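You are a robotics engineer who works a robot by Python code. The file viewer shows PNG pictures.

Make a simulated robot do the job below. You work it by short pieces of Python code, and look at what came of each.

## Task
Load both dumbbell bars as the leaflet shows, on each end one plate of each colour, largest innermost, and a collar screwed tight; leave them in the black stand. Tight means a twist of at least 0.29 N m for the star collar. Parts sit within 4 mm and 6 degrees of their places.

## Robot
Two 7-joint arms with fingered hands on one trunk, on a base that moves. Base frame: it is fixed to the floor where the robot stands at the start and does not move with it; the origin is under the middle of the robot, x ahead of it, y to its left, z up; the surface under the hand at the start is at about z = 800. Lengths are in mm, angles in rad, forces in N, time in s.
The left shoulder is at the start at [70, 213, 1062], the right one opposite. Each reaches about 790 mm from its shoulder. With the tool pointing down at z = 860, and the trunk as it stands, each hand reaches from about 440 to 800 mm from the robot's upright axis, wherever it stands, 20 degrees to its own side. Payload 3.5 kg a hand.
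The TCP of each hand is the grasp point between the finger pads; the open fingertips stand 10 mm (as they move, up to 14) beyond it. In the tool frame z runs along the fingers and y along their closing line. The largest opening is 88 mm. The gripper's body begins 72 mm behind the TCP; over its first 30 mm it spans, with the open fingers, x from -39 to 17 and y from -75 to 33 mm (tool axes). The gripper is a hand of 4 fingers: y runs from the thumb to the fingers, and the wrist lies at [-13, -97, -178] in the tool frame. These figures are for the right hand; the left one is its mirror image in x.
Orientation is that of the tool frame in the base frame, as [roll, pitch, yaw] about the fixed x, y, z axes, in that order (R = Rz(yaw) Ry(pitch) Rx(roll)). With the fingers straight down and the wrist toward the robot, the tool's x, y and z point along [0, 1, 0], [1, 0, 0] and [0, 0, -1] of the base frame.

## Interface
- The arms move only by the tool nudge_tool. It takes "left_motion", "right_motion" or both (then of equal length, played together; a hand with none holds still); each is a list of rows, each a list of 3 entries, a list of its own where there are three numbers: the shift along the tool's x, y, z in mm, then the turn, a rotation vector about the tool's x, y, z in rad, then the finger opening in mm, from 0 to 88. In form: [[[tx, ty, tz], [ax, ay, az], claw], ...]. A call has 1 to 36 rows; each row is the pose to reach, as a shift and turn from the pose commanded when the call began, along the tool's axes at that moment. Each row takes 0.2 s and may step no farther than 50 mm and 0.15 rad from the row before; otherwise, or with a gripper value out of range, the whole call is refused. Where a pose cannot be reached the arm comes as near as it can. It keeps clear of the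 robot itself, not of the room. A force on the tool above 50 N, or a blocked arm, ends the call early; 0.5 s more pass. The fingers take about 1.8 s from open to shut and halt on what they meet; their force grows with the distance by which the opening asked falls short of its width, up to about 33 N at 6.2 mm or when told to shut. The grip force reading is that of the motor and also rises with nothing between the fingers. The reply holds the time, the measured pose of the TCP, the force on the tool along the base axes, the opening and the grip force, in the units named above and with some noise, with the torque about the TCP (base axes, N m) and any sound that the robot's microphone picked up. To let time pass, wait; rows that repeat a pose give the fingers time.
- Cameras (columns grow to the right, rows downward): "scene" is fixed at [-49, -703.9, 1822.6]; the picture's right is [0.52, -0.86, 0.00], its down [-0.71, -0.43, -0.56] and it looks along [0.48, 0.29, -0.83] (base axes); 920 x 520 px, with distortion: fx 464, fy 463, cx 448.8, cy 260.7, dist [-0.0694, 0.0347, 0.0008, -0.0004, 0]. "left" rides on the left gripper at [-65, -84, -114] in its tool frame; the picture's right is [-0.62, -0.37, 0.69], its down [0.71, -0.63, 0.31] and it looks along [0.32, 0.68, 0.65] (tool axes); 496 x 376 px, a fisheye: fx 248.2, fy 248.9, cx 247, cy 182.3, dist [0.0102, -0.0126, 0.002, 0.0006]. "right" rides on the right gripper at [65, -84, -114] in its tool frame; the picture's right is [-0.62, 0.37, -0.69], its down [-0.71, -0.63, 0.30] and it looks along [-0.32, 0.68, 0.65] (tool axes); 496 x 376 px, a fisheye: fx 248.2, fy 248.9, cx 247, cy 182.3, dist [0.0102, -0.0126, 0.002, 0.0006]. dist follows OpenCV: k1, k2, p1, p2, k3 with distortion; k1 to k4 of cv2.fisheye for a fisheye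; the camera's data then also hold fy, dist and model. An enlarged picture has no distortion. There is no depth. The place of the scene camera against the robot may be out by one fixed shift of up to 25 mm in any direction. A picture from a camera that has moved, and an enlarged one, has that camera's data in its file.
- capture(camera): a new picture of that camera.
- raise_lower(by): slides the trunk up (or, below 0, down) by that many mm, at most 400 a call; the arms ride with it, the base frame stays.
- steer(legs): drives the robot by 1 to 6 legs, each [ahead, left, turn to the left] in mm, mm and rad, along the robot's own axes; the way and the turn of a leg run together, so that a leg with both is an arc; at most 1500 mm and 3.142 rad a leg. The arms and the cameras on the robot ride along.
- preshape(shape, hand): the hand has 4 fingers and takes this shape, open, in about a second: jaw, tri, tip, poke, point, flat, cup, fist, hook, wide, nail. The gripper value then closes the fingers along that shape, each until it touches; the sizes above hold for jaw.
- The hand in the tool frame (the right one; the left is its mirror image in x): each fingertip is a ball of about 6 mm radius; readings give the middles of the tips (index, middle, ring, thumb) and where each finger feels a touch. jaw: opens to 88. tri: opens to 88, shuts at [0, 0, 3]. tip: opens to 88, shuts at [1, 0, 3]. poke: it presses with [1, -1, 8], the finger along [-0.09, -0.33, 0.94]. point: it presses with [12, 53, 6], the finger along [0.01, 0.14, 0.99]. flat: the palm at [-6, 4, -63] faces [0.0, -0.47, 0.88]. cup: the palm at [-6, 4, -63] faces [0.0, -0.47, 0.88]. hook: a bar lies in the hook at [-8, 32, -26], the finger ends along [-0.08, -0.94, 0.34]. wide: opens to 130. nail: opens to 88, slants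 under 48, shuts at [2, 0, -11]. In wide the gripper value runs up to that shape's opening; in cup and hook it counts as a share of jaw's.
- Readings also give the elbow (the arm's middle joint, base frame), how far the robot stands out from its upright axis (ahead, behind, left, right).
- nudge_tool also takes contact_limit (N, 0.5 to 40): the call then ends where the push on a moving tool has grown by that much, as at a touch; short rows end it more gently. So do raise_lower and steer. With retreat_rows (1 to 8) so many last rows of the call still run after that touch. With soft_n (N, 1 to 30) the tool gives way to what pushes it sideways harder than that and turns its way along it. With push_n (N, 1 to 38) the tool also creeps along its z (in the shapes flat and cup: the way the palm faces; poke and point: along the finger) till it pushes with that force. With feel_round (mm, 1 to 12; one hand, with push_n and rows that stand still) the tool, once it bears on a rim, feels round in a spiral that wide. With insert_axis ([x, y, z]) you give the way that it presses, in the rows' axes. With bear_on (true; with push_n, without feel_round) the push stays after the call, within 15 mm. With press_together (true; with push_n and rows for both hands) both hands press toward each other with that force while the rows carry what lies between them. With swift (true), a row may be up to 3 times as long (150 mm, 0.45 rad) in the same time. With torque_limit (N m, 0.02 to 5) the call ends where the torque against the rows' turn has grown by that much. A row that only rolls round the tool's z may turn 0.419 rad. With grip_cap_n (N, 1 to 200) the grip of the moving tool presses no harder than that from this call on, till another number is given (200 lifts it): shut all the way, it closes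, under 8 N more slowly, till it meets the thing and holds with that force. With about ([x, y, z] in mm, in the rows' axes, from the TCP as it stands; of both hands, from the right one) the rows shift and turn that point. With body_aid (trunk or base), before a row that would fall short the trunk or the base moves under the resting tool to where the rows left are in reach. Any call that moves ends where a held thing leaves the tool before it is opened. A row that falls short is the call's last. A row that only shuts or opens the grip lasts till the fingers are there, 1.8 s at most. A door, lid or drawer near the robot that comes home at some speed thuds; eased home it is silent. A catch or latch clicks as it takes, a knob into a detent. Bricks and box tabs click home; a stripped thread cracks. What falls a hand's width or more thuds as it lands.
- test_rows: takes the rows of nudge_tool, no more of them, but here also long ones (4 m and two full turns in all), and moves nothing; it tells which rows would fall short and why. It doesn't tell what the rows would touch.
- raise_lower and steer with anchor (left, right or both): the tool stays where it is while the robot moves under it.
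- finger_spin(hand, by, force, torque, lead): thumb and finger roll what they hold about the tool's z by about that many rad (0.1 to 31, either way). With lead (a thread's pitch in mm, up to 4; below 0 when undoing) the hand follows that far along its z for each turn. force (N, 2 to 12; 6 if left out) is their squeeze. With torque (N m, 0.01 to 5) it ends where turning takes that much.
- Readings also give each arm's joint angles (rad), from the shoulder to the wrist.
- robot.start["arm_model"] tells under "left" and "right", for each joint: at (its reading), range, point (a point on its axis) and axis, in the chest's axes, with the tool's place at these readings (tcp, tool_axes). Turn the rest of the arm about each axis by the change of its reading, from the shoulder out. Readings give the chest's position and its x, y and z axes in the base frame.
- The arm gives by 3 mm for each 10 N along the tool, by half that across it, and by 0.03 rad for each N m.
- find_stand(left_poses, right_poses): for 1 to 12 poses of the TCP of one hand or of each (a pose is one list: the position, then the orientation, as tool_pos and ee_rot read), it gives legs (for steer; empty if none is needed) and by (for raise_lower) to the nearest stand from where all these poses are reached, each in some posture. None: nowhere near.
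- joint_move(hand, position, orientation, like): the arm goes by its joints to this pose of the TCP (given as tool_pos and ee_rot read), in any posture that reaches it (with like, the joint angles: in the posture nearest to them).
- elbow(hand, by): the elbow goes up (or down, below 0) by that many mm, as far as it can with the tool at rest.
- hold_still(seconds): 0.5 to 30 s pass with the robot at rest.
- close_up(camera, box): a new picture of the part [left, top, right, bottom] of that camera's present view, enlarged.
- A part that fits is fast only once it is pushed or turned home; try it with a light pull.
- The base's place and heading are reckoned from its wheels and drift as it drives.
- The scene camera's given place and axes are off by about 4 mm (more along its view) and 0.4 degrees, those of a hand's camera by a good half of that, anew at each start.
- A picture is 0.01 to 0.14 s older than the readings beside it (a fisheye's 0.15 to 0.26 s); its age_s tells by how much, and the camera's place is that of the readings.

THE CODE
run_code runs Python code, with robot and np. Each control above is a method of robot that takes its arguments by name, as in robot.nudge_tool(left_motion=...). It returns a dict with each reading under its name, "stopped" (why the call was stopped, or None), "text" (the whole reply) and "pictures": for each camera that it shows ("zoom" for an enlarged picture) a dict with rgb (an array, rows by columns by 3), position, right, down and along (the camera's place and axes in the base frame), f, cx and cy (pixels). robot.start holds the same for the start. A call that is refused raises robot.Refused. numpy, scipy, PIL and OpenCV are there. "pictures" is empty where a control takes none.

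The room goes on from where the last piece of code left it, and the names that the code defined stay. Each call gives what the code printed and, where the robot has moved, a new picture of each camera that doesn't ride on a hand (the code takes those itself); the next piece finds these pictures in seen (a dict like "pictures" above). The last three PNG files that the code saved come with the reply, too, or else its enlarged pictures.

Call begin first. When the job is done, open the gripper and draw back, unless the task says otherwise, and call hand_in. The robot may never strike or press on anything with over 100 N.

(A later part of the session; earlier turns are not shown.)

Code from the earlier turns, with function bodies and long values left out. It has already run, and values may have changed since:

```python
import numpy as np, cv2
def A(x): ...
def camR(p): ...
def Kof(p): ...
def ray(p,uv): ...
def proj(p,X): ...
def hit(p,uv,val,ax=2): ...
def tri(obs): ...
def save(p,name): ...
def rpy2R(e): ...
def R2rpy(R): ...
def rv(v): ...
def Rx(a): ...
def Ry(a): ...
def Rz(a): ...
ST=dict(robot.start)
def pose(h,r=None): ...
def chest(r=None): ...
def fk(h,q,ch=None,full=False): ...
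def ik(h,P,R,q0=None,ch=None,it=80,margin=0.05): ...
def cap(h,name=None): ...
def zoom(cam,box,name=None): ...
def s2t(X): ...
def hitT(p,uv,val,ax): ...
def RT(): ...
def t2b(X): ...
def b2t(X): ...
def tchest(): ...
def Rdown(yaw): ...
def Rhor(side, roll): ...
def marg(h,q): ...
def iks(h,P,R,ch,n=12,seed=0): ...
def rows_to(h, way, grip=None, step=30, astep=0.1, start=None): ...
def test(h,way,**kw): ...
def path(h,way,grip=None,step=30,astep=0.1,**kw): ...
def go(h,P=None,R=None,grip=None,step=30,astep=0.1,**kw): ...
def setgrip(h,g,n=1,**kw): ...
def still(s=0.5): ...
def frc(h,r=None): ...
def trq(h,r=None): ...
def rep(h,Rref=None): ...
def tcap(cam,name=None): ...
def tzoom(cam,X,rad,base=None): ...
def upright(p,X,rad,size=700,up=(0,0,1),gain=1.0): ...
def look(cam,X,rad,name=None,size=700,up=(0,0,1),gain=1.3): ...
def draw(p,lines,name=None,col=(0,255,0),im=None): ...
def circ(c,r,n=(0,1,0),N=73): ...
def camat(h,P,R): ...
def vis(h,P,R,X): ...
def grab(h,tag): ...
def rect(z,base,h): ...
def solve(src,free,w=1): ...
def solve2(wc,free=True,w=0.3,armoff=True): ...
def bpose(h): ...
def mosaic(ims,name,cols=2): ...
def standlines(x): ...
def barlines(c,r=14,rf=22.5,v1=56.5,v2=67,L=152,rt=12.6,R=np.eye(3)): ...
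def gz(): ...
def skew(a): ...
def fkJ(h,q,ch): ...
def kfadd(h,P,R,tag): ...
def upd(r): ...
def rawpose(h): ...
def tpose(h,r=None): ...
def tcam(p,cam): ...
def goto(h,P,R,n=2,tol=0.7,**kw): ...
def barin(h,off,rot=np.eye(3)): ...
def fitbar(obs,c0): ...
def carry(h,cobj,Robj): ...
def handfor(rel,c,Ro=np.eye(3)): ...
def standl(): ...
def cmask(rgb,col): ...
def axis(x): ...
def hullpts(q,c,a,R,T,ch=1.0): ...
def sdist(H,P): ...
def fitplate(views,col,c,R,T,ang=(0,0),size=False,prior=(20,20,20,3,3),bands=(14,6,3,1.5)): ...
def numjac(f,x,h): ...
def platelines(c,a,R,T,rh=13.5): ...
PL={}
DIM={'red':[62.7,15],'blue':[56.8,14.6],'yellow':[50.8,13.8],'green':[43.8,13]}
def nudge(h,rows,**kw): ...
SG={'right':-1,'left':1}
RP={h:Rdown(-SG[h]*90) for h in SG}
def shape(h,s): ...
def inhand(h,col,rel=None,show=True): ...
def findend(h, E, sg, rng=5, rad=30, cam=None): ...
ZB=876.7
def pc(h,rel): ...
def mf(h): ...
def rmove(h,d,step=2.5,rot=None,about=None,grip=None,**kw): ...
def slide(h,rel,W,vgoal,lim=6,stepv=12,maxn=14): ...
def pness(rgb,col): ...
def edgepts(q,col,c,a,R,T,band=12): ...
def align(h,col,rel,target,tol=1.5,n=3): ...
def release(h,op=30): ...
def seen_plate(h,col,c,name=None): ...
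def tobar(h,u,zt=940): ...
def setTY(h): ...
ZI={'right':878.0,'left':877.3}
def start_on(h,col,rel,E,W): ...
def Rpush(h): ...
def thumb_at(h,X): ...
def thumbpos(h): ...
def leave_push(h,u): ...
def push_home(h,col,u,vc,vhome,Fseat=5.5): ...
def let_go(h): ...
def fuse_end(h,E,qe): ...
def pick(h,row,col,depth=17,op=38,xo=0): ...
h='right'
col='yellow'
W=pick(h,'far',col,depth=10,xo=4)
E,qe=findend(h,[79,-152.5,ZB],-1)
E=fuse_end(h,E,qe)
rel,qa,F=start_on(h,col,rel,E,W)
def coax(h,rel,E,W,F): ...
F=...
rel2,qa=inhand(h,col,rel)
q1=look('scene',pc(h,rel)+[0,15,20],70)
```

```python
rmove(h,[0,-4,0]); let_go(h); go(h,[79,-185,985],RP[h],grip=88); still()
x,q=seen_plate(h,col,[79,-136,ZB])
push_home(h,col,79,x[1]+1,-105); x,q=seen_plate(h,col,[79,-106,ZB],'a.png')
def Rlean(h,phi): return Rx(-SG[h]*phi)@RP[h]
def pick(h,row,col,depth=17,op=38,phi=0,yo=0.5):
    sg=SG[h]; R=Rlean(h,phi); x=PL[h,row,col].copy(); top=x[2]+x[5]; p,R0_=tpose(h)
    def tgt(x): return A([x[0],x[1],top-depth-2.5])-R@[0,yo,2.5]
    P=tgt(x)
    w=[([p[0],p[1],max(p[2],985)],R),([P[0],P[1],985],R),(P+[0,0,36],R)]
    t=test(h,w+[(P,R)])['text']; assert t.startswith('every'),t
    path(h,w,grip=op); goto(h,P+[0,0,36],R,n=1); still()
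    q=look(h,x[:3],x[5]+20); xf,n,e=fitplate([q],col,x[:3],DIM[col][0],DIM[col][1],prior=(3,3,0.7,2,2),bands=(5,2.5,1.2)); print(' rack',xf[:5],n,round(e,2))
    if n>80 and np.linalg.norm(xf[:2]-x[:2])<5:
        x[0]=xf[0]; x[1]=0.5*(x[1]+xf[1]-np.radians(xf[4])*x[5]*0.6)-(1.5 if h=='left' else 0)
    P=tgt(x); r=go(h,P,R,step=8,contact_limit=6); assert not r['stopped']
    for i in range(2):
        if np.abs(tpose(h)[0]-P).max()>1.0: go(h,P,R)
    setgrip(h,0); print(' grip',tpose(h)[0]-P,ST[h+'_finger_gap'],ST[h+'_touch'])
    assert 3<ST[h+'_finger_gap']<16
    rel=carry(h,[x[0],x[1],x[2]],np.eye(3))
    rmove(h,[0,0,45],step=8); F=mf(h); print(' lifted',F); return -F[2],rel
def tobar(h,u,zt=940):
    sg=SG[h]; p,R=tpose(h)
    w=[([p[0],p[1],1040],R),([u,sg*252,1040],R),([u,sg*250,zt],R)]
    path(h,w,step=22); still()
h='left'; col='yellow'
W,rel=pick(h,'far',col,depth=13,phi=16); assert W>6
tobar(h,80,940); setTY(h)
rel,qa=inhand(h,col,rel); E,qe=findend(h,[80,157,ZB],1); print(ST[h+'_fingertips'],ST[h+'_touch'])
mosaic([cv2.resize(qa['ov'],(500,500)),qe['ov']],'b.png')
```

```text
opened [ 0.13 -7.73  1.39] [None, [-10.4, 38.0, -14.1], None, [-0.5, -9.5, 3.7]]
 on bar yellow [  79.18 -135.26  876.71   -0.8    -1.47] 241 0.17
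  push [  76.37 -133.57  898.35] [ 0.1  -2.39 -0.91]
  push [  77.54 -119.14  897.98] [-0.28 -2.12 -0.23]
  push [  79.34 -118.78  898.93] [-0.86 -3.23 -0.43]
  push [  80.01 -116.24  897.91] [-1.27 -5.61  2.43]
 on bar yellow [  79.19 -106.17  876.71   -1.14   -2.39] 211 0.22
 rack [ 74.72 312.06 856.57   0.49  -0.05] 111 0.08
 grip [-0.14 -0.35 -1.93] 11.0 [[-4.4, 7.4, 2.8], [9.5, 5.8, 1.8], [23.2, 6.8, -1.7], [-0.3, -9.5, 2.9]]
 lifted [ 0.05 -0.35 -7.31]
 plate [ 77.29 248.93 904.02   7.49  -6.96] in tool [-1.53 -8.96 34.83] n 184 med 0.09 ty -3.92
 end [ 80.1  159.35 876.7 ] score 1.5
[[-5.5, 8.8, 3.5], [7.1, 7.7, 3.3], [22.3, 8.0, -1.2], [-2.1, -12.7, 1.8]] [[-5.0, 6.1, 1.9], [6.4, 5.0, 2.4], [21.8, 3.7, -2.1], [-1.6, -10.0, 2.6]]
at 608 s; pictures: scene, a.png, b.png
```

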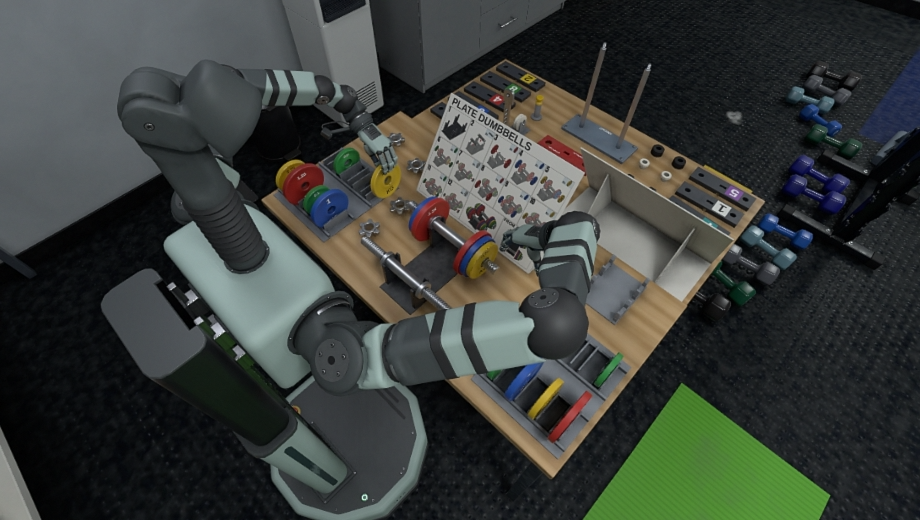

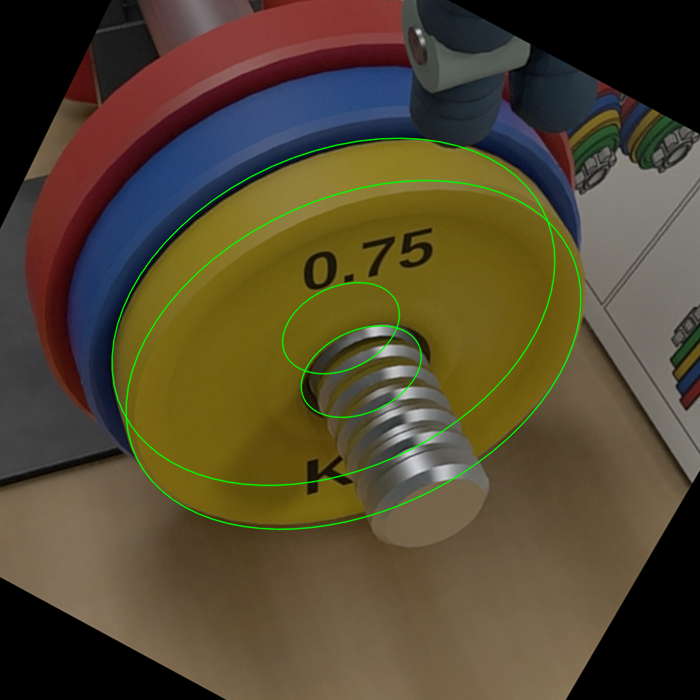

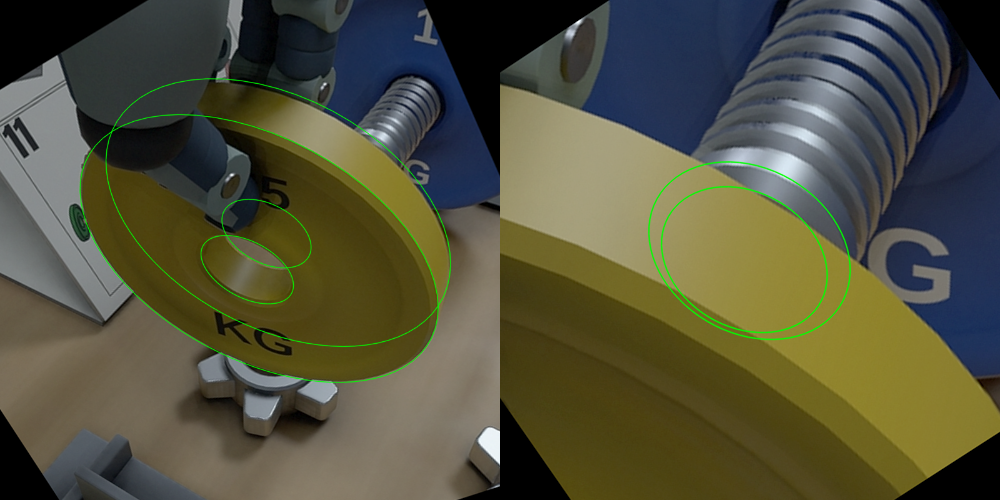

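```python
E=A([80.0,157.5,ZB])
rel,qa,F=start_on(h,col,rel,E,W)
F=coax(h,rel,E,W,F)
c,F=slide(h,rel,W,141)
for i in range(7):
    r=rmove(h,[0,-2.5,0],contact_limit=5); F=mf(h); print(pc(h,rel),F)
    if F[1]>2.2: break
rel2,qa=inhand(h,col,rel); q1=look('scene',pc(h,rel)+[0,-15,20],70); rep(h)
mosaic([cv2.resize(qa['ov'],(700,700)),q1],'a.png')
```

```text
plate [ 79.68 166.88 878.03  -2.27  -0.53] in tool [-0.77 -8.76 35.  ] n 188 med 0.13 ty -3.83
 plate [ 79.54 167.23 876.44  -0.16  -0.14] in tool [-0.77 -8.71 34.96] n 191 med 0.12 ty -3.84
 started [ 79.83 155.31 877.02] [ 0.58  0.69 -9.56] [ 0.   -0.05  0.01]
   [ 79.11 144.13 877.26] [ 0.35 -0.57 -9.47] [-0.03 -0.01  0.02]
   [ 79.7  141.13 877.35] [-0.17  0.01 -7.53] [ 0.01  0.   -0.02]
[ 79.06 138.26 876.54] [-0.04 -0.34 -7.12]
[ 79.9  136.74 877.36] [-0.42  1.88 -6.8 ]
[ 78.08 135.62 876.58] [-0.16  4.56 -6.38]
 plate [ 79.3  135.5  876.63   1.18  -0.8 ] in tool [ 0.36 -8.67 35.01] n 179 med 0.15 ty -3.94
left p=[ 79.25 132.4  912.46] y=[-0.09 -0.98  0.16] z=[-0.03 -0.15 -0.99] F [-1.2   4.24 -6.4 ] T [-0.13 -0.05 -0.01] gap 6.3 gf 33.2 q [ 1.88  0.67  0.83  1.54  0.3  -0.76 -2.  ] elb [-111.  387. 1231.] chz 1172.4
at 628 s; pictures: scene, a.png
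```

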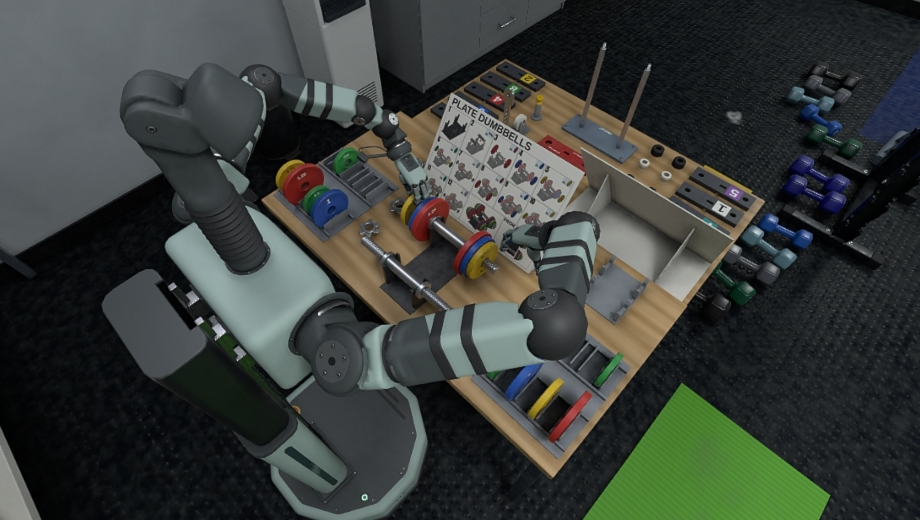

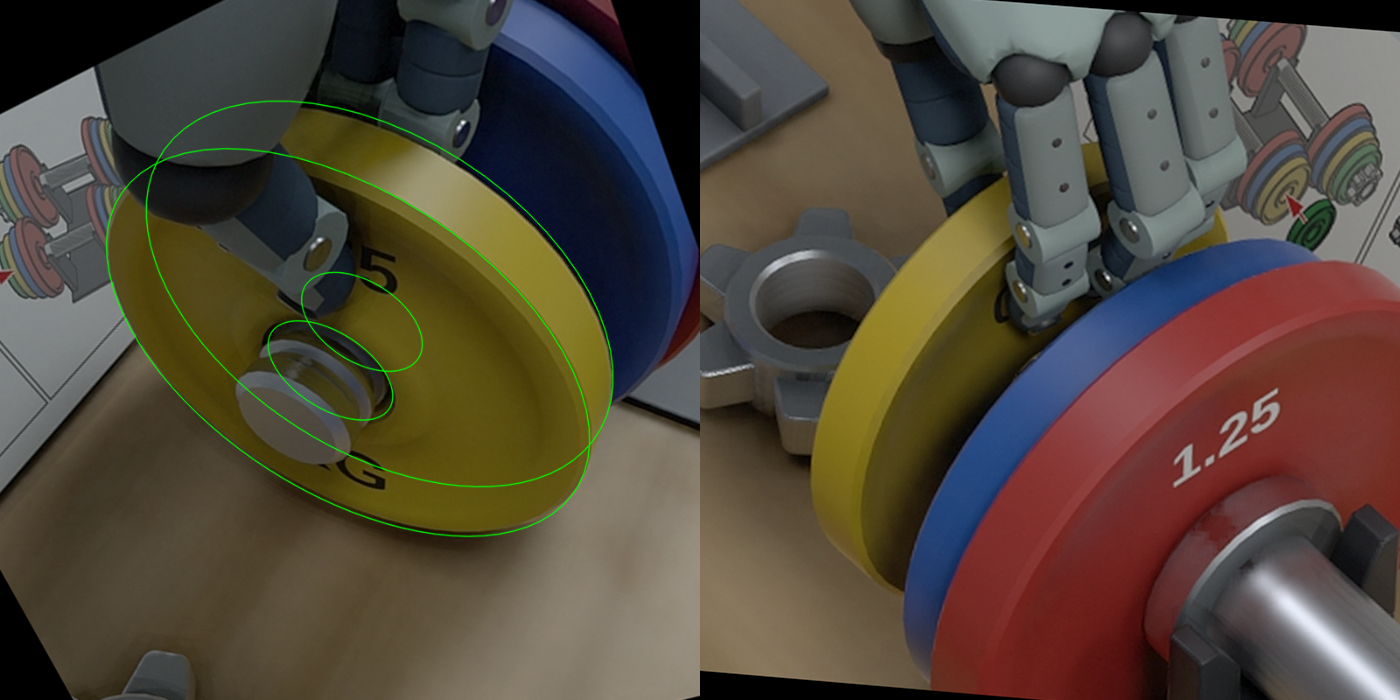

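```python
rmove(h,[0,1,0]); setgrip(h,15); F=mf(h); print('  opened',F,ST[h+'_touch'],ST[h+'_fingertips'])
for i in range(3):
    r=rmove(h,[0,0,7],step=3.5,contact_limit=8); print(mf(h),ST[h+'_touch'])
r=rmove(h,[0,0,25],step=6,contact_limit=8)
go(h,[80,195,985],RP[h],grip=88); still()
x,q=seen_plate(h,col,[80,137,ZB],'a.png')
push_home(h,col,80,x[1]-2,105); x,q=seen_plate(h,col,[80,108,ZB],'b.png')
```

```text
opened [0.16 6.51 0.66] [[-7.1, 7.3, 2.6], [11.8, 35.4, -13.1], None, None] [[-7.2, 12.7, 3.1], [11.0, 9.8, 2.6], [23.2, 12.3, 1.0], [-0.7, -18.3, 1.4]]
[ 0.37  4.51 -0.11] [None, [12.1, 33.1, -6.8], None, None]
[1.01 1.22 3.59] [None, [11.8, 27.5, 1.0], None, [-0.1, -14.0, 2.6]]
[0.41 0.78 1.91] [None, None, None, [-1.9, -12.0, 5.8]]
 on bar yellow [ 79.93 136.1  876.7    0.34   1.18] 199 0.11
  push [ 78.88 131.64 898.58] [-0.29  1.94 -0.46]
  push [ 78.54 120.57 899.13] [-0.16  2.2  -0.89]
  push [ 81.18 120.1  897.69] [-0.95  4.18  1.75]
  push [ 80.45 119.55 898.98] [-0.9   6.68  0.65]
 on bar yellow [ 79.31 110.46 876.71   0.43   1.76] 156 0.24
at 660 s; pictures: scene, a.png, b.png
```

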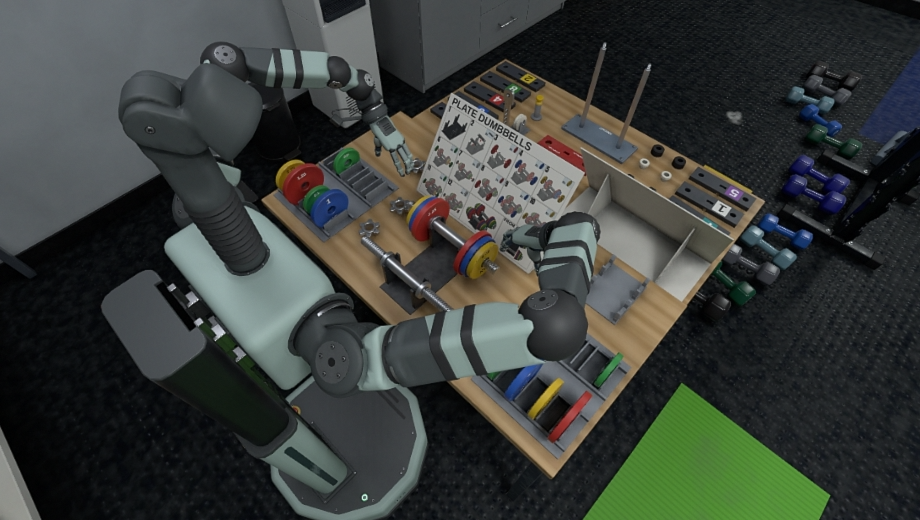

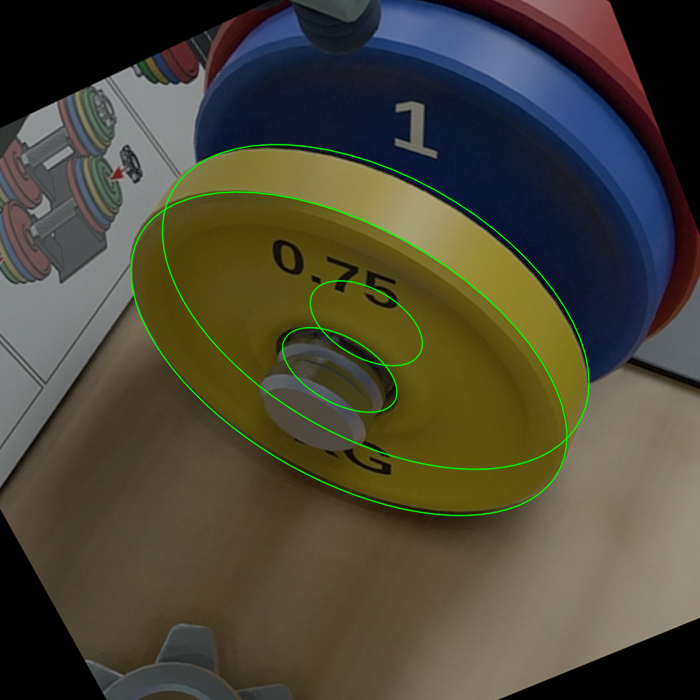

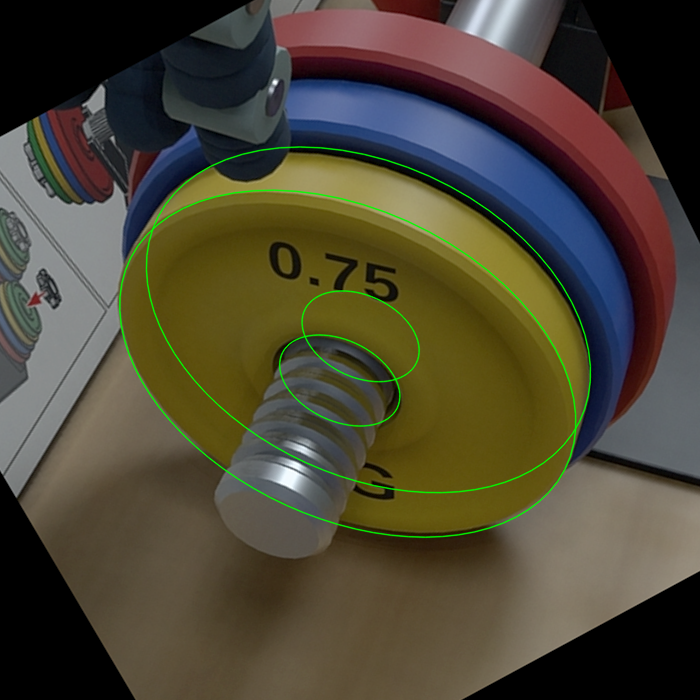

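```python
h='right'; col='green'
go(h,[79,-250,940],RP[h],grip=38); still(); E,qe=findend(h,[79,-152.5,ZB],-1); E=fuse_end(h,E,qe)
W,rel=pick(h,'far',col,depth=11,phi=20); assert W>4
tobar(h,79,935); setTY(h)
rel,qa=inhand(h,col,rel); print(ST[h+'_fingertips'],ST[h+'_touch'])
mosaic([cv2.resize(qa['ov'],(500,500)),qe['ov']],'b.png')
```

```text
end [  79.15 -153.35  876.7 ] score 7.8
Traceback (most recent call last):
  File "code72", line 4, in <module>
    W,rel=pick(h,'far',col,depth=11,phi=20); assert W>4
          ~~~~^^^^^^^^^^^^^^^^^^^^^^^^^^^^^
  File "code69", line 11, in pick
    t=test(h,w+[(P,R)])['text']; assert t.startswith('every'),t
                                        ~~~~~~~~~~~~^^^^^^^^^
AssertionError: right hand would fall short: row 12, 13, 14, 15, 16, 17 (row 12: joint 6 at its end (1 is at the shoulder); short by 30.0 mm and 0.017 rad; no clear posture reaches the last pose from here; it does with the base 71.0 mm ahead and -71.0 to the left; it does with the tool turned by [-0.436, -0.262, -0.122] rad about the base axes; with body_aid the robot looks for a place from which the rows are in reach)
right fingertips at the last pose, as now bent (base frame): [[417.0, -791.0, 888.0], [431.0, -793.0, 888.0], [444.0, -797.0, 892.0], [411.0, -838.0, 871.0]]
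at 664 s; pictures: scene, 1041_zoom.png
```

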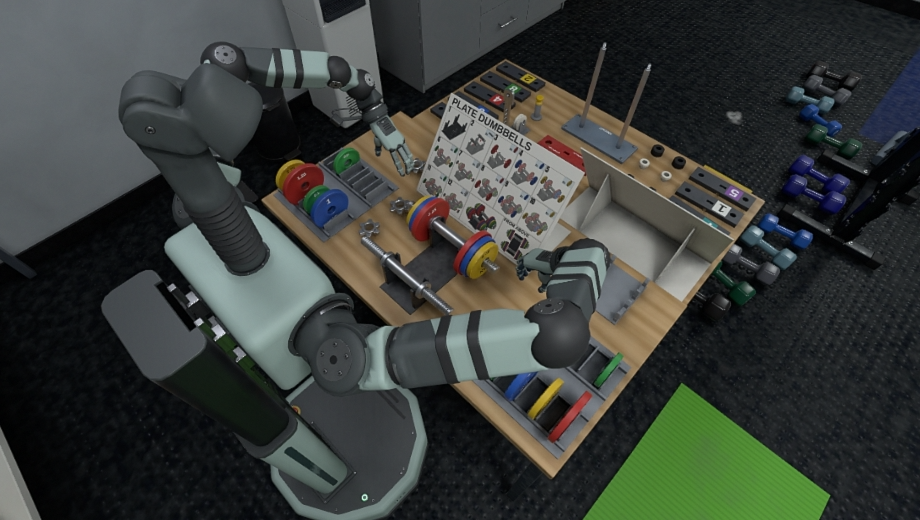

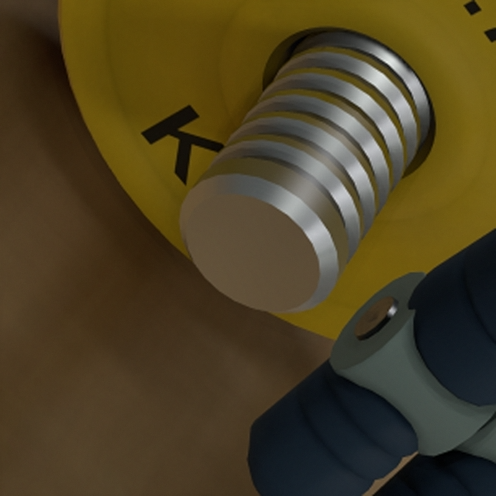

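```python
x=PL['right','far','green']; print(x)
for zc_ in (1180,1100,1040):
  for phi in (0,12,20):
    o=[]
    for pit in (0,-15,-25):
        R=Ry(pit)@Rlean('right',phi); P=x[:3]+Ry(pit)@[0,0,33]
        q,e,a=ik('right',P,R,None,(A([-412,4,zc_]),np.eye(3)),margin=0.1); o.append('%d: %.0f'%(pit,e+a*300))
    print(zc_,phi,o)
```

```text
[  72.29 -489.67  851.02    0.      0.     43.28   13.94]
1180 0 ['0: 0', '-15: 0', '-25: 0']
1180 12 ['0: 38', '-15: 0', '-25: 0']
1180 20 ['0: 63', '-15: 20', '-25: 0']
1100 0 ['0: 0', '-15: 0', '-25: 0']
1100 12 ['0: 14', '-15: 0', '-25: 0']
1100 20 ['0: 50', '-15: 0', '-25: 0']
1040 0 ['0: 0', '-15: 0', '-25: 0']
1040 12 ['0: 9', '-15: 0', '-25: 0']
1040 20 ['0: 33', '-15: 0', '-25: 0']
at 664 s; pictures: none, as the robot has not moved
```

```python
def pick(h,row,col,depth=17,op=38,phi=0,yo=0.5,pit=0):
    sg=SG[h]; R=Ry(pit)@Rlean(h,phi); x=PL[h,row,col].copy(); p,R0_=tpose(h)
    def tgt(x): return x[:3]+Ry(pit)@[0,0,x[5]-depth-2.5]-R@[0,yo,2.5]
    P=tgt(x); zt=1000 if phi else 985
    w=[([p[0],p[1],max(p[2],zt)],R0_),([P[0],P[1],zt],R),(P+[0,0,36],R)]
    t=test(h,w+[(P,R)])['text']; assert t.startswith('every'),t
    path(h,w,grip=op); goto(h,P+[0,0,36],R,n=1); still()
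    q=look(h,x[:3],x[5]+20); xf,n,e=fitplate([q],col,x[:3],DIM[col][0],DIM[col][1],prior=(3,3,0.7,2,2),bands=(5,2.5,1.2)); print(' rack',xf[:5],n,round(e,2))
    if n>80 and np.linalg.norm(xf[:2]-x[:2])<5:
        x[0]=xf[0]; x[1]=0.5*(x[1]+xf[1]-np.radians(xf[4])*x[5]*0.6)-(1.0 if h=='left' else 0)
    P=tgt(x); r=go(h,P+[0,0,4],R,step=8,contact_limit=6); assert not r['stopped']
    for i in range(3):
        if np.abs(tpose(h)[0]-P).max()>1.0: go(h,P,R)
    setgrip(h,0); print(' grip',tpose(h)[0]-P,ST[h+'_finger_gap'],ST[h+'_touch'])
    assert 3<ST[h+'_finger_gap']<16
    rel=carry(h,[x[0],x[1],x[2]],Ry(pit))
    rmove(h,[0,0,45],step=8); F=mf(h); print(' lifted',F); return -F[2],rel
def tobar(h,u,zt=940,R2=None):
    sg=SG[h]; p,R=tpose(h); R2=R if R2 is None else R2
    w=[([p[0],p[1],1030],R),([u,sg*252,1035],R2),([u,sg*250,zt],R2)]
    t=test(h,w)['text']; assert t.startswith('every'),t
    path(h,w,step=22,astep=0.06); still()
go('left',[80,260,1070],RP['left']); go('right',[79,-260,1070],RP['right']); upd(robot.raise_lower(by=1110-ST['chest position'][2]))
W,rel=pick(h,'far',col,depth=11,phi=20,pit=-18); assert W>4
tobar(h,79,945,Rlean(h,18)); setTY(h)
rel,qa=inhand(h,col,rel); print(ST[h+'_fingertips'],ST[h+'_touch']); rep(h)
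mosaic([cv2.resize(qa['ov'],(700,700))],'b.png',1)
```

```text
rack [  71.52 -490.54  851.08   -1.31    0.2 ] 172 0.11
 grip [-1.02  0.05 -1.06] 6.0 [[6.0, 6.5, 2.5], [-10.6, 6.6, 1.9], [-22.3, 7.4, -1.0], [0.0, -8.2, 2.4]]
 lifted [ 0.19 -0.2  -5.12]
 plate [  79.86 -246.64  914.77   -3.28    8.14] in tool [ 0.16 -7.02 31.46] n 243 med 0.05 ty 1.95
[[5.2, 9.6, 3.6], [-6.6, 9.6, 3.8], [-24.1, 8.3, 0.1], [-2.0, -11.7, 1.8]] [[6.4, 5.4, 2.6], [-6.9, 4.8, 3.4], [-22.4, 5.1, 0.6], [-0.9, -7.5, 3.5]]
right p=[  79.98 -249.6   947.01] y=[0.   0.95 0.31] z=[ 0.    0.31 -0.95] F [ 0.11 -0.49 -4.3 ] T [-0.02 -0.04 -0.02] gap 5.2 gf 33.1 q [ 2.16  0.96  0.67  1.47  0.31 -1.12 -2.05] elb [-180. -439. 1192.] chz 1111.8
at 686 s; pictures: scene, b.png
```

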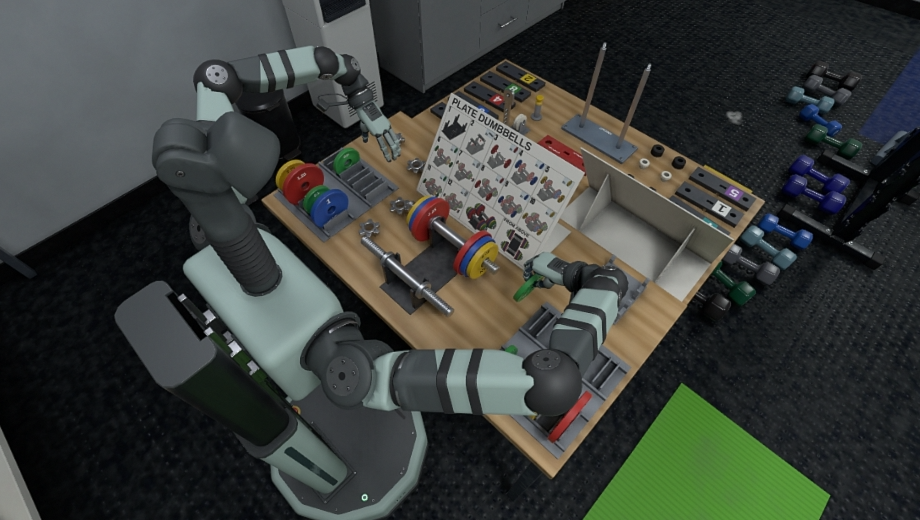

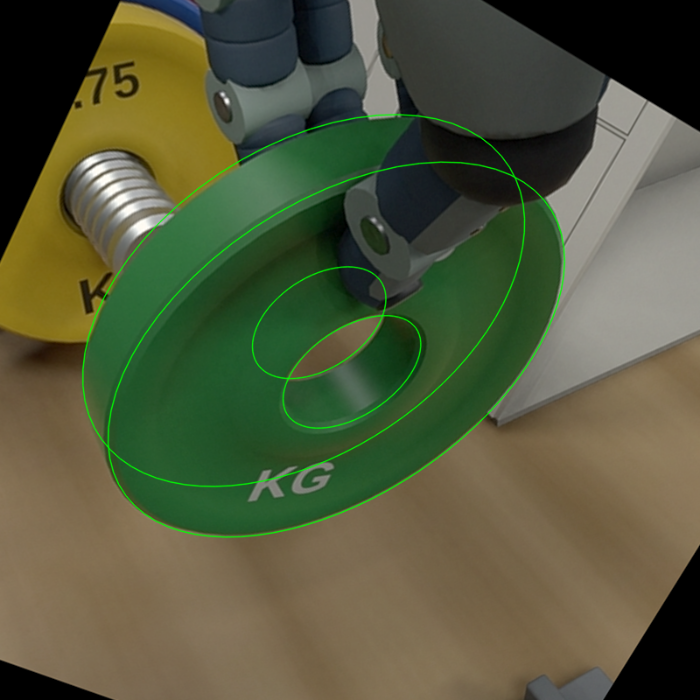

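```python
rel,qa,F=start_on(h,col,rel,E,W)
F=coax(h,rel,E,W,F)
def to_contact(h,rel,W,n=8,Fc=3.5):
    sg=SG[h]; F=mf(h)
    for i in range(n):
        r=rmove(h,[np.clip(F[0]/6.7*0.8,-0.7,0.7),-sg*2.5,np.clip((F[2]+W-0.8)/3.3*0.6,-0.8,0.8)],contact_limit=6); F=mf(h); print('  ',pc(h,rel),F)
        if F[1]*sg>Fc: break
to_contact(h,rel,W)
rel2,qa=inhand(h,col,rel); q1=look('scene',pc(h,rel)+[0,10,10],60); rep(h)
mosaic([cv2.resize(qa['ov'],(700,700)),q1],'a.png')
```

```text
plate [  79.13 -162.74  879.     -1.82    1.08] in tool [-0.46 -6.9  30.76] n 232 med 0.05 ty 2.58
 plate [  79.19 -162.5   878.92   -0.78    0.09] in tool [-0.53 -6.71 30.77] n 228 med 0.05 ty 2.49
 started [  78.74 -150.41  878.82] [-0.56 -0.3  -5.36] [-0.02  0.04 -0.01]
   [  78.62 -149.06  878.44] [-0.74 -0.01 -4.98]
   [  78.3  -146.33  878.45] [-0.15 -1.64 -3.93]
   [  81.45 -144.29  879.7 ] [ 0.66 -5.6  -3.  ]
 plate [  79.8  -144.14  879.78   -3.86    1.53] in tool [ 0.82 -6.46 30.59] n 236 med 0.04 ty 3.05
right p=[  81.29 -142.37  911.13] y=[-0.08  0.99  0.15] z=[-0.03  0.15 -0.99] F [ 0.99 -5.52 -2.1 ] T [ 0.17 -0.01 -0.04] gap 5.0 gf 33.1 q [ 2.07  0.72  0.76  1.58  0.31 -0.86 -1.93] elb [-130. -387. 1203.] chz 1110.1
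at 698 s; pictures: scene, a.png
```

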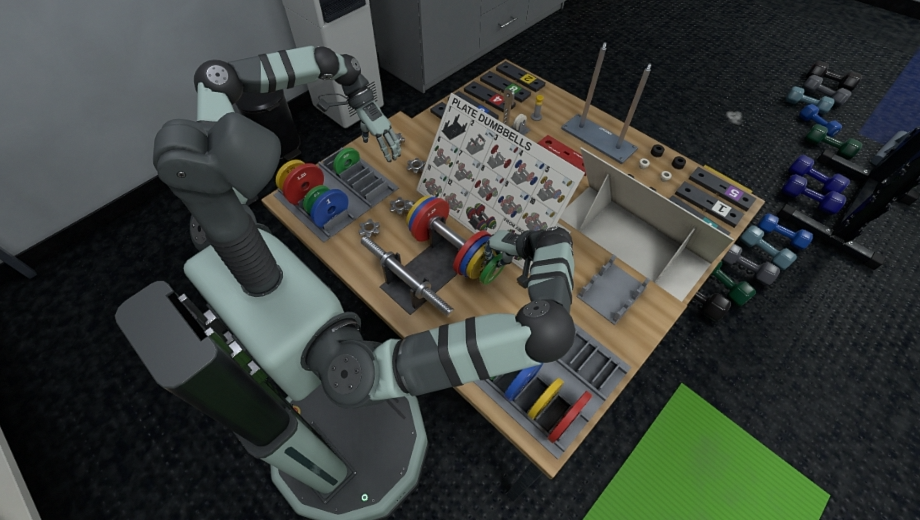

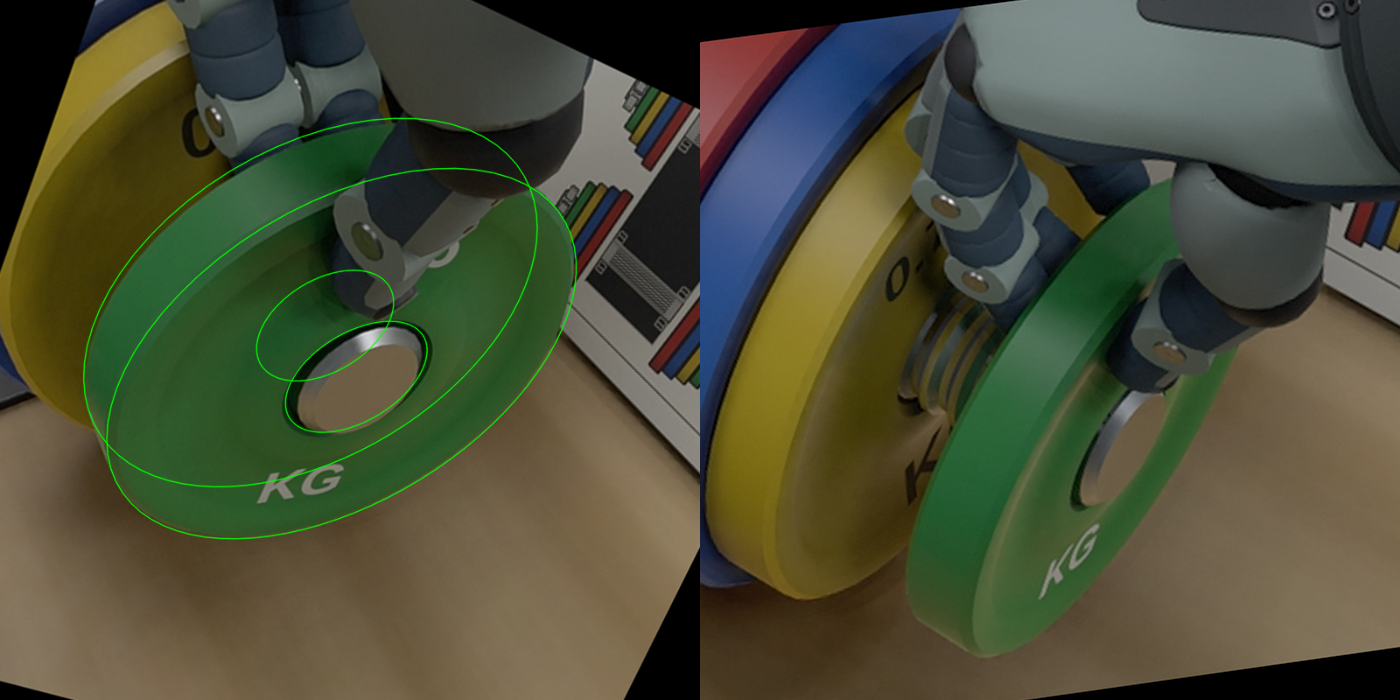

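```python
def let_go2(h):
    sg=SG[h]; rmove(h,[0,sg*0.5,-0.5]); setgrip(h,15); F=mf(h); print('  opened',F,ST[h+'_touch'])
    for i in range(3):
        r=rmove(h,[0,0,7],step=3.5); print('  ',mf(h),ST[h+'_touch'])
    r=rmove(h,[0,0,32],step=6)
let_go2(h); go(h,[79,-195,985],RP[h],grip=88); still()
x,q=seen_plate(h,col,[79,-145,ZB],'a.png')
if -150<x[1]<-135:
    push_home(h,col,79,x[1]-1,-118.5); x,q=seen_plate(h,col,[79,-119,ZB],'b.png')
```

```text
opened [ 0.72 -5.32  0.04] [[5.0, 7.8, 1.8], [-6.9, 34.0, -9.6], None, None]
   [ 0.22 -5.92  0.23] [[5.9, 6.2, 1.7], [-6.9, 32.7, -3.8], None, None]
   [ 0.09 -0.87  0.94] [None, [-8.2, 27.8, 3.7], None, None]
   [-0.21  0.11 -0.01] [None, [-8.2, 27.8, 3.7], None, None]
 on bar green [  80.38 -143.93  876.71    1.7    -1.58] 269 0.19
  push [  79.07 -144.38  900.2 ] [-0.17 -1.21 -0.46]
  push [  77.69 -129.86  898.38] [-0.23 -2.53  0.08]
  push [  79.19 -130.23  896.5 ] [-0.49 -4.18  1.61]
  push [  79.44 -130.39  897.18] [-1.18 -6.97  2.24]
 on bar green [  79.19 -121.41  876.71   -0.58   -2.07] 245 0.19
at 726 s; pictures: scene, a.png, b.png
```

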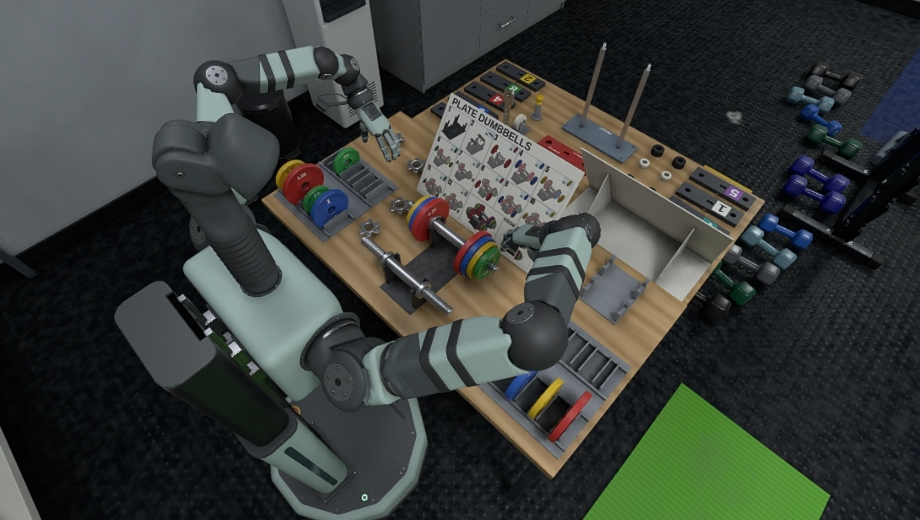

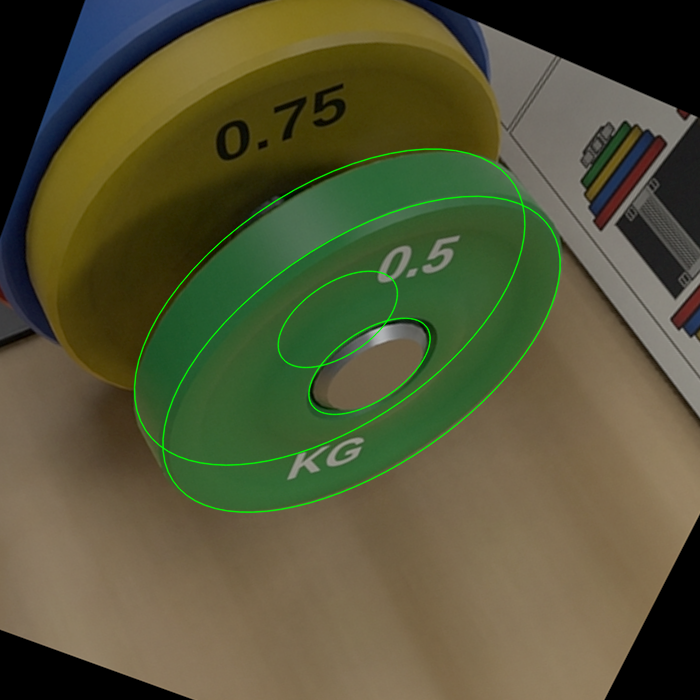

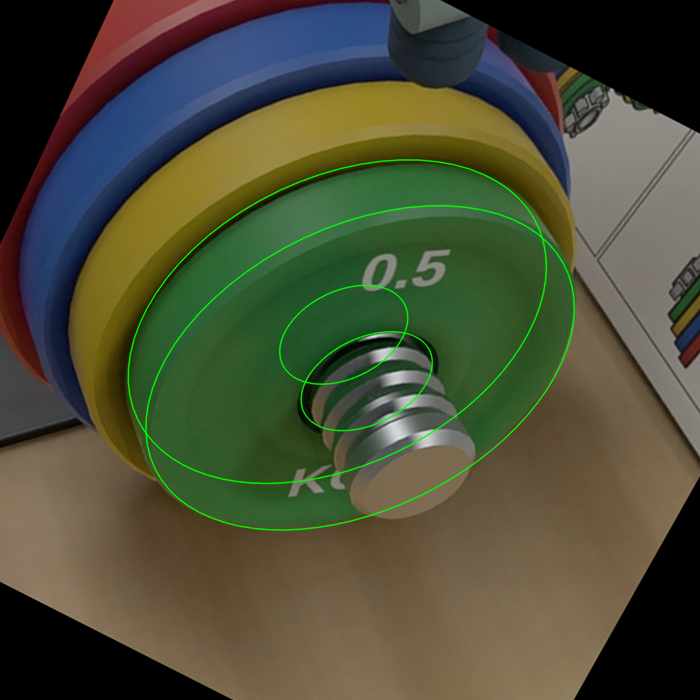

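```python
h='left'; col='green'
go(h,[80,250,945],RP[h],grip=38); still(); E,qe=findend(h,[80,157,ZB],1); E=fuse_end(h,E,qe); print(E)
W,rel=pick(h,'far',col,depth=10.5,phi=20,pit=-10); assert W>4
tobar(h,80,945,Rlean(h,16)); setTY(h)
rel,qa=inhand(h,col,rel); print(ST[h+'_fingertips'],ST[h+'_touch'])
rel,qa,F=start_on(h,col,rel,E,W)
F=coax(h,rel,E,W,F)
to_contact(h,rel,W)
rel2,qa=inhand(h,col,rel); rep(h)
mosaic([cv2.resize(qa['ov'],(700,700)),cv2.resize(qe['ov'],(700,700))],'a.png')
```

```text
end [ 78.8 156.5 876.7] score 5.6
[ 78.71 156.75 876.7 ]
 rack [ 73.9  431.33 849.76   1.15  -1.17] 153 0.13
 grip [-0.37 -0.29  0.68] 11.9 [[-5.1, 3.4, 1.7], None, None, [-0.2, -12.8, 4.1]]
 lifted [-0.02 -0.33 -4.68]
 plate [ 81.36 249.38 912.29  -0.76  -8.85] in tool [  1.45 -10.53  32.44] n 215 med 0.09 ty -6.63
[[-5.5, 5.2, 2.3], [11.2, 6.5, 2.4], [22.6, 6.9, -0.5], [2.3, -14.4, 2.2]] [[-4.3, 2.0, 2.0], [10.3, 2.8, 2.3], [23.2, 4.4, -0.9], [1.5, -12.0, 1.6]]
 plate [ 76.75 166.44 878.35   8.38  -0.64] in tool [ -0.37 -10.01  32.29] n 216 med 0.08 ty -6.55
 plate [ 78.89 166.75 877.65  -0.6   -0.23] in tool [-0.22 -9.72 32.59] n 224 med 0.08 ty -6.21
 started [ 77.64 154.32 876.89] [ 0.21  0.02 -6.27] [-0.07 -0.01  0.  ]
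   [ 78.17 152.06 875.46] [ 0.16 -0.28 -4.72]
   [ 78.11 149.77 876.57] [ 0.03  1.99 -4.51]
   [ 79.75 150.29 877.44] [ 0.52  4.49 -3.96]
 plate [ 80.22 150.23 877.48  -1.88  -0.65] in tool [ 0.1  -9.71 32.52] n 221 med 0.09 ty -6.31
left p=[ 78.9  144.64 910.97] y=[-0.13 -0.98  0.12] z=[-0.01 -0.12 -0.99] F [ 0.82  4.4  -2.9 ] T [-0.17  0.01  0.06] gap 5.1 gf 33.3 q [ 2.03  0.7   0.87  1.58  0.44 -0.83 -2.03] elb [-127.  394. 1201.] chz 1110.7
at 758 s; pictures: scene, a.png
```

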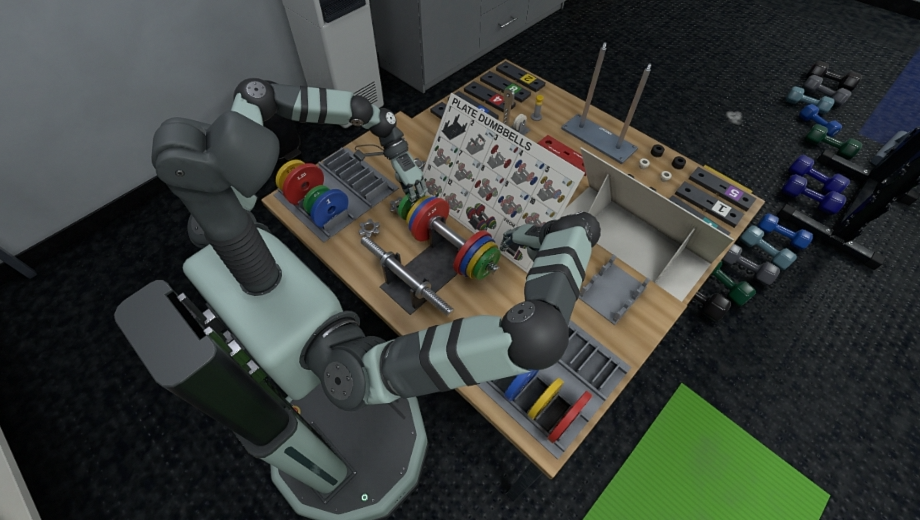

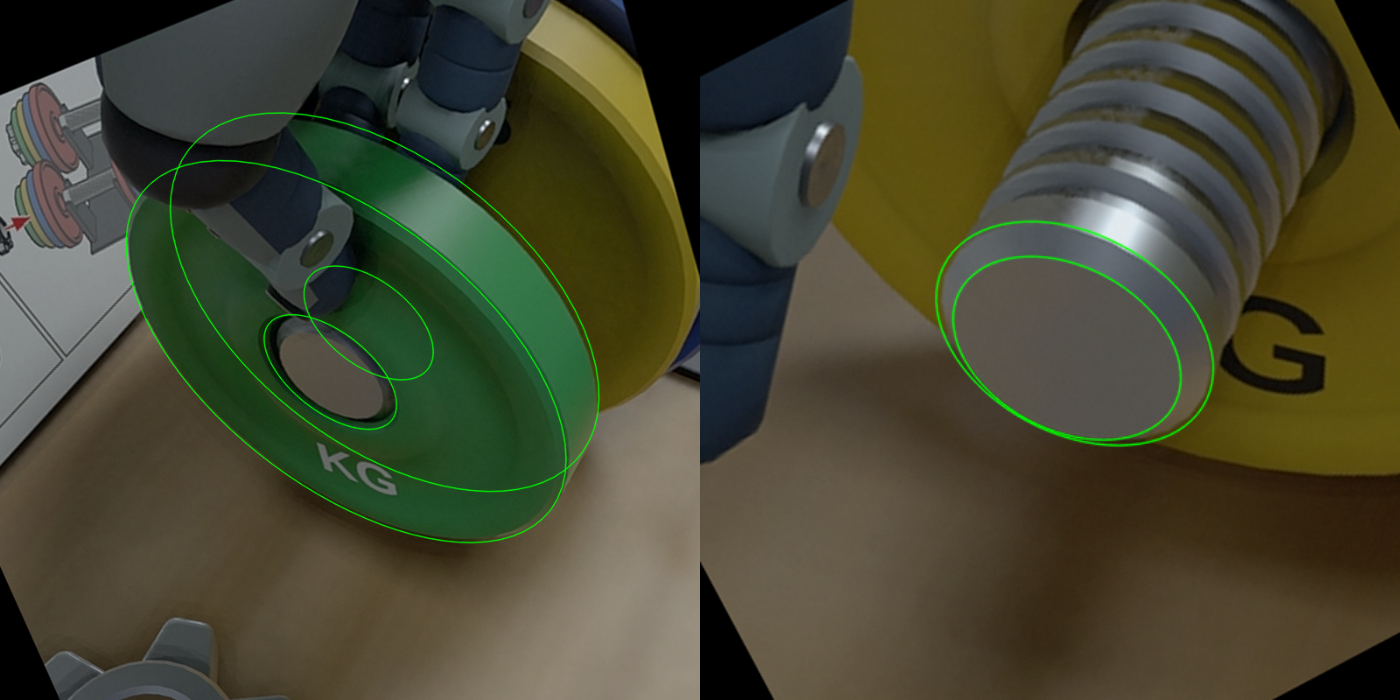

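```python
rmove(h,[0,-1.5,0]); print(mf(h))
let_go2(h); go(h,[80,200,985],RP[h],grip=88); still()
x,q=seen_plate(h,col,[80,149,ZB],'a.png')
if 138<x[1]<155:
    push_home(h,col,79.5,x[1]-1,119.5); x,q=seen_plate(h,col,[80,123,ZB],'b.png')
```

```text
[ 0.08  5.98 -3.64]
  opened [0.58 7.12 0.97] [None, [12.8, 30.9, -9.4], None, None]
   [0.49 8.04 0.66] [None, [13.2, 28.1, -4.0], None, None]
   [0.32 1.95 1.87] [None, [14.2, 24.2, 0.0], None, [1.1, -12.8, 4.0]]
   [0.08 0.04 0.16] [None, [14.2, 24.2, 0.0], None, [1.1, -12.8, 4.0]]
 on bar green [ 79.68 150.08 876.71   1.5    1.41] 271 0.11
  push [ 79.18 148.78 897.96] [ 0.45  1.11 -0.66]
  push [ 79.94 134.84 897.74] [ 0.37  2.25 -0.85]
  push [ 78.85 133.7  900.12] [ 0.62  5.54 -1.19]
 on bar green [ 79.39 124.54 876.71   0.25   1.48] 255 0.19
at 785 s; pictures: scene, a.png, b.png
```

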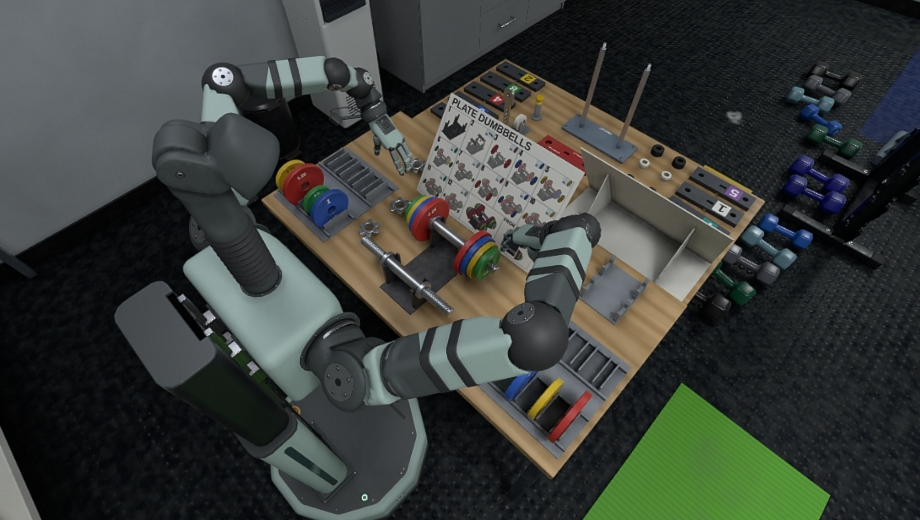

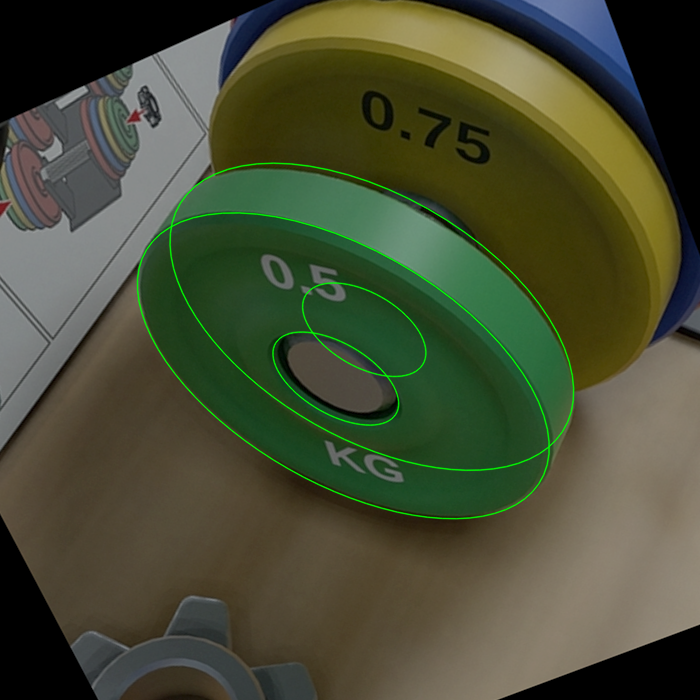

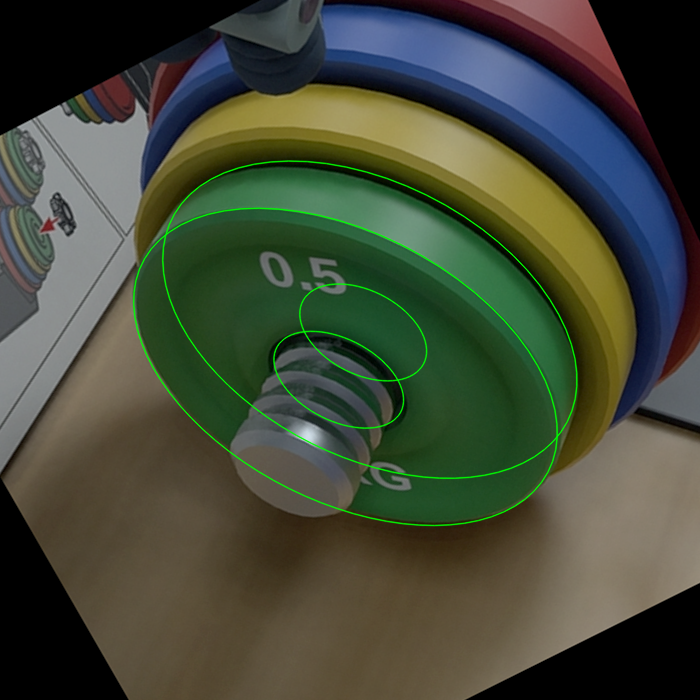

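```python
CC={1:A([91,215,815.]),2:A([-24,214,815.]),3:A([235,299,815.]),4:A([270,433,815.])}
CV={k:[] for k in CC}
for P,R,ks in [([120,190,985],Rdown(-90),(1,2)),([70,290,975],Rdown(-70),(1,2,3)),([200,400,985],Rdown(-20),(3,4)),([130,330,1000],Rdown(20),(3,4))]:
    t=test('left',[(P,R)])['text']; print(t[:60])
    go('left',P,R); still()
    for k in ks:
        print(k,vis('left',*tpose('left'),[CC[k]]),end=' '); CV[k].append(look('left',CC[k],48,size=460,up=(1,0,0.3)))
mosaic(CV[1]+CV[2]+CV[3]+CV[4],'a.png',3)
```

```text
every row is in reach
left fingertips at the last pose, as n
1 [ True] 2 [ True] every row is in reach
left fingertips at the last pose, as n
1 [ True] 2 [ True] 3 [False] every row is in reach
left fingertips at the last pose, as n
3 [ True] 4 [ True] every row is in reach
left fingertips at the last pose, as n
3 [ True] 4 [ True]
at 795 s; pictures: scene, a.png
```

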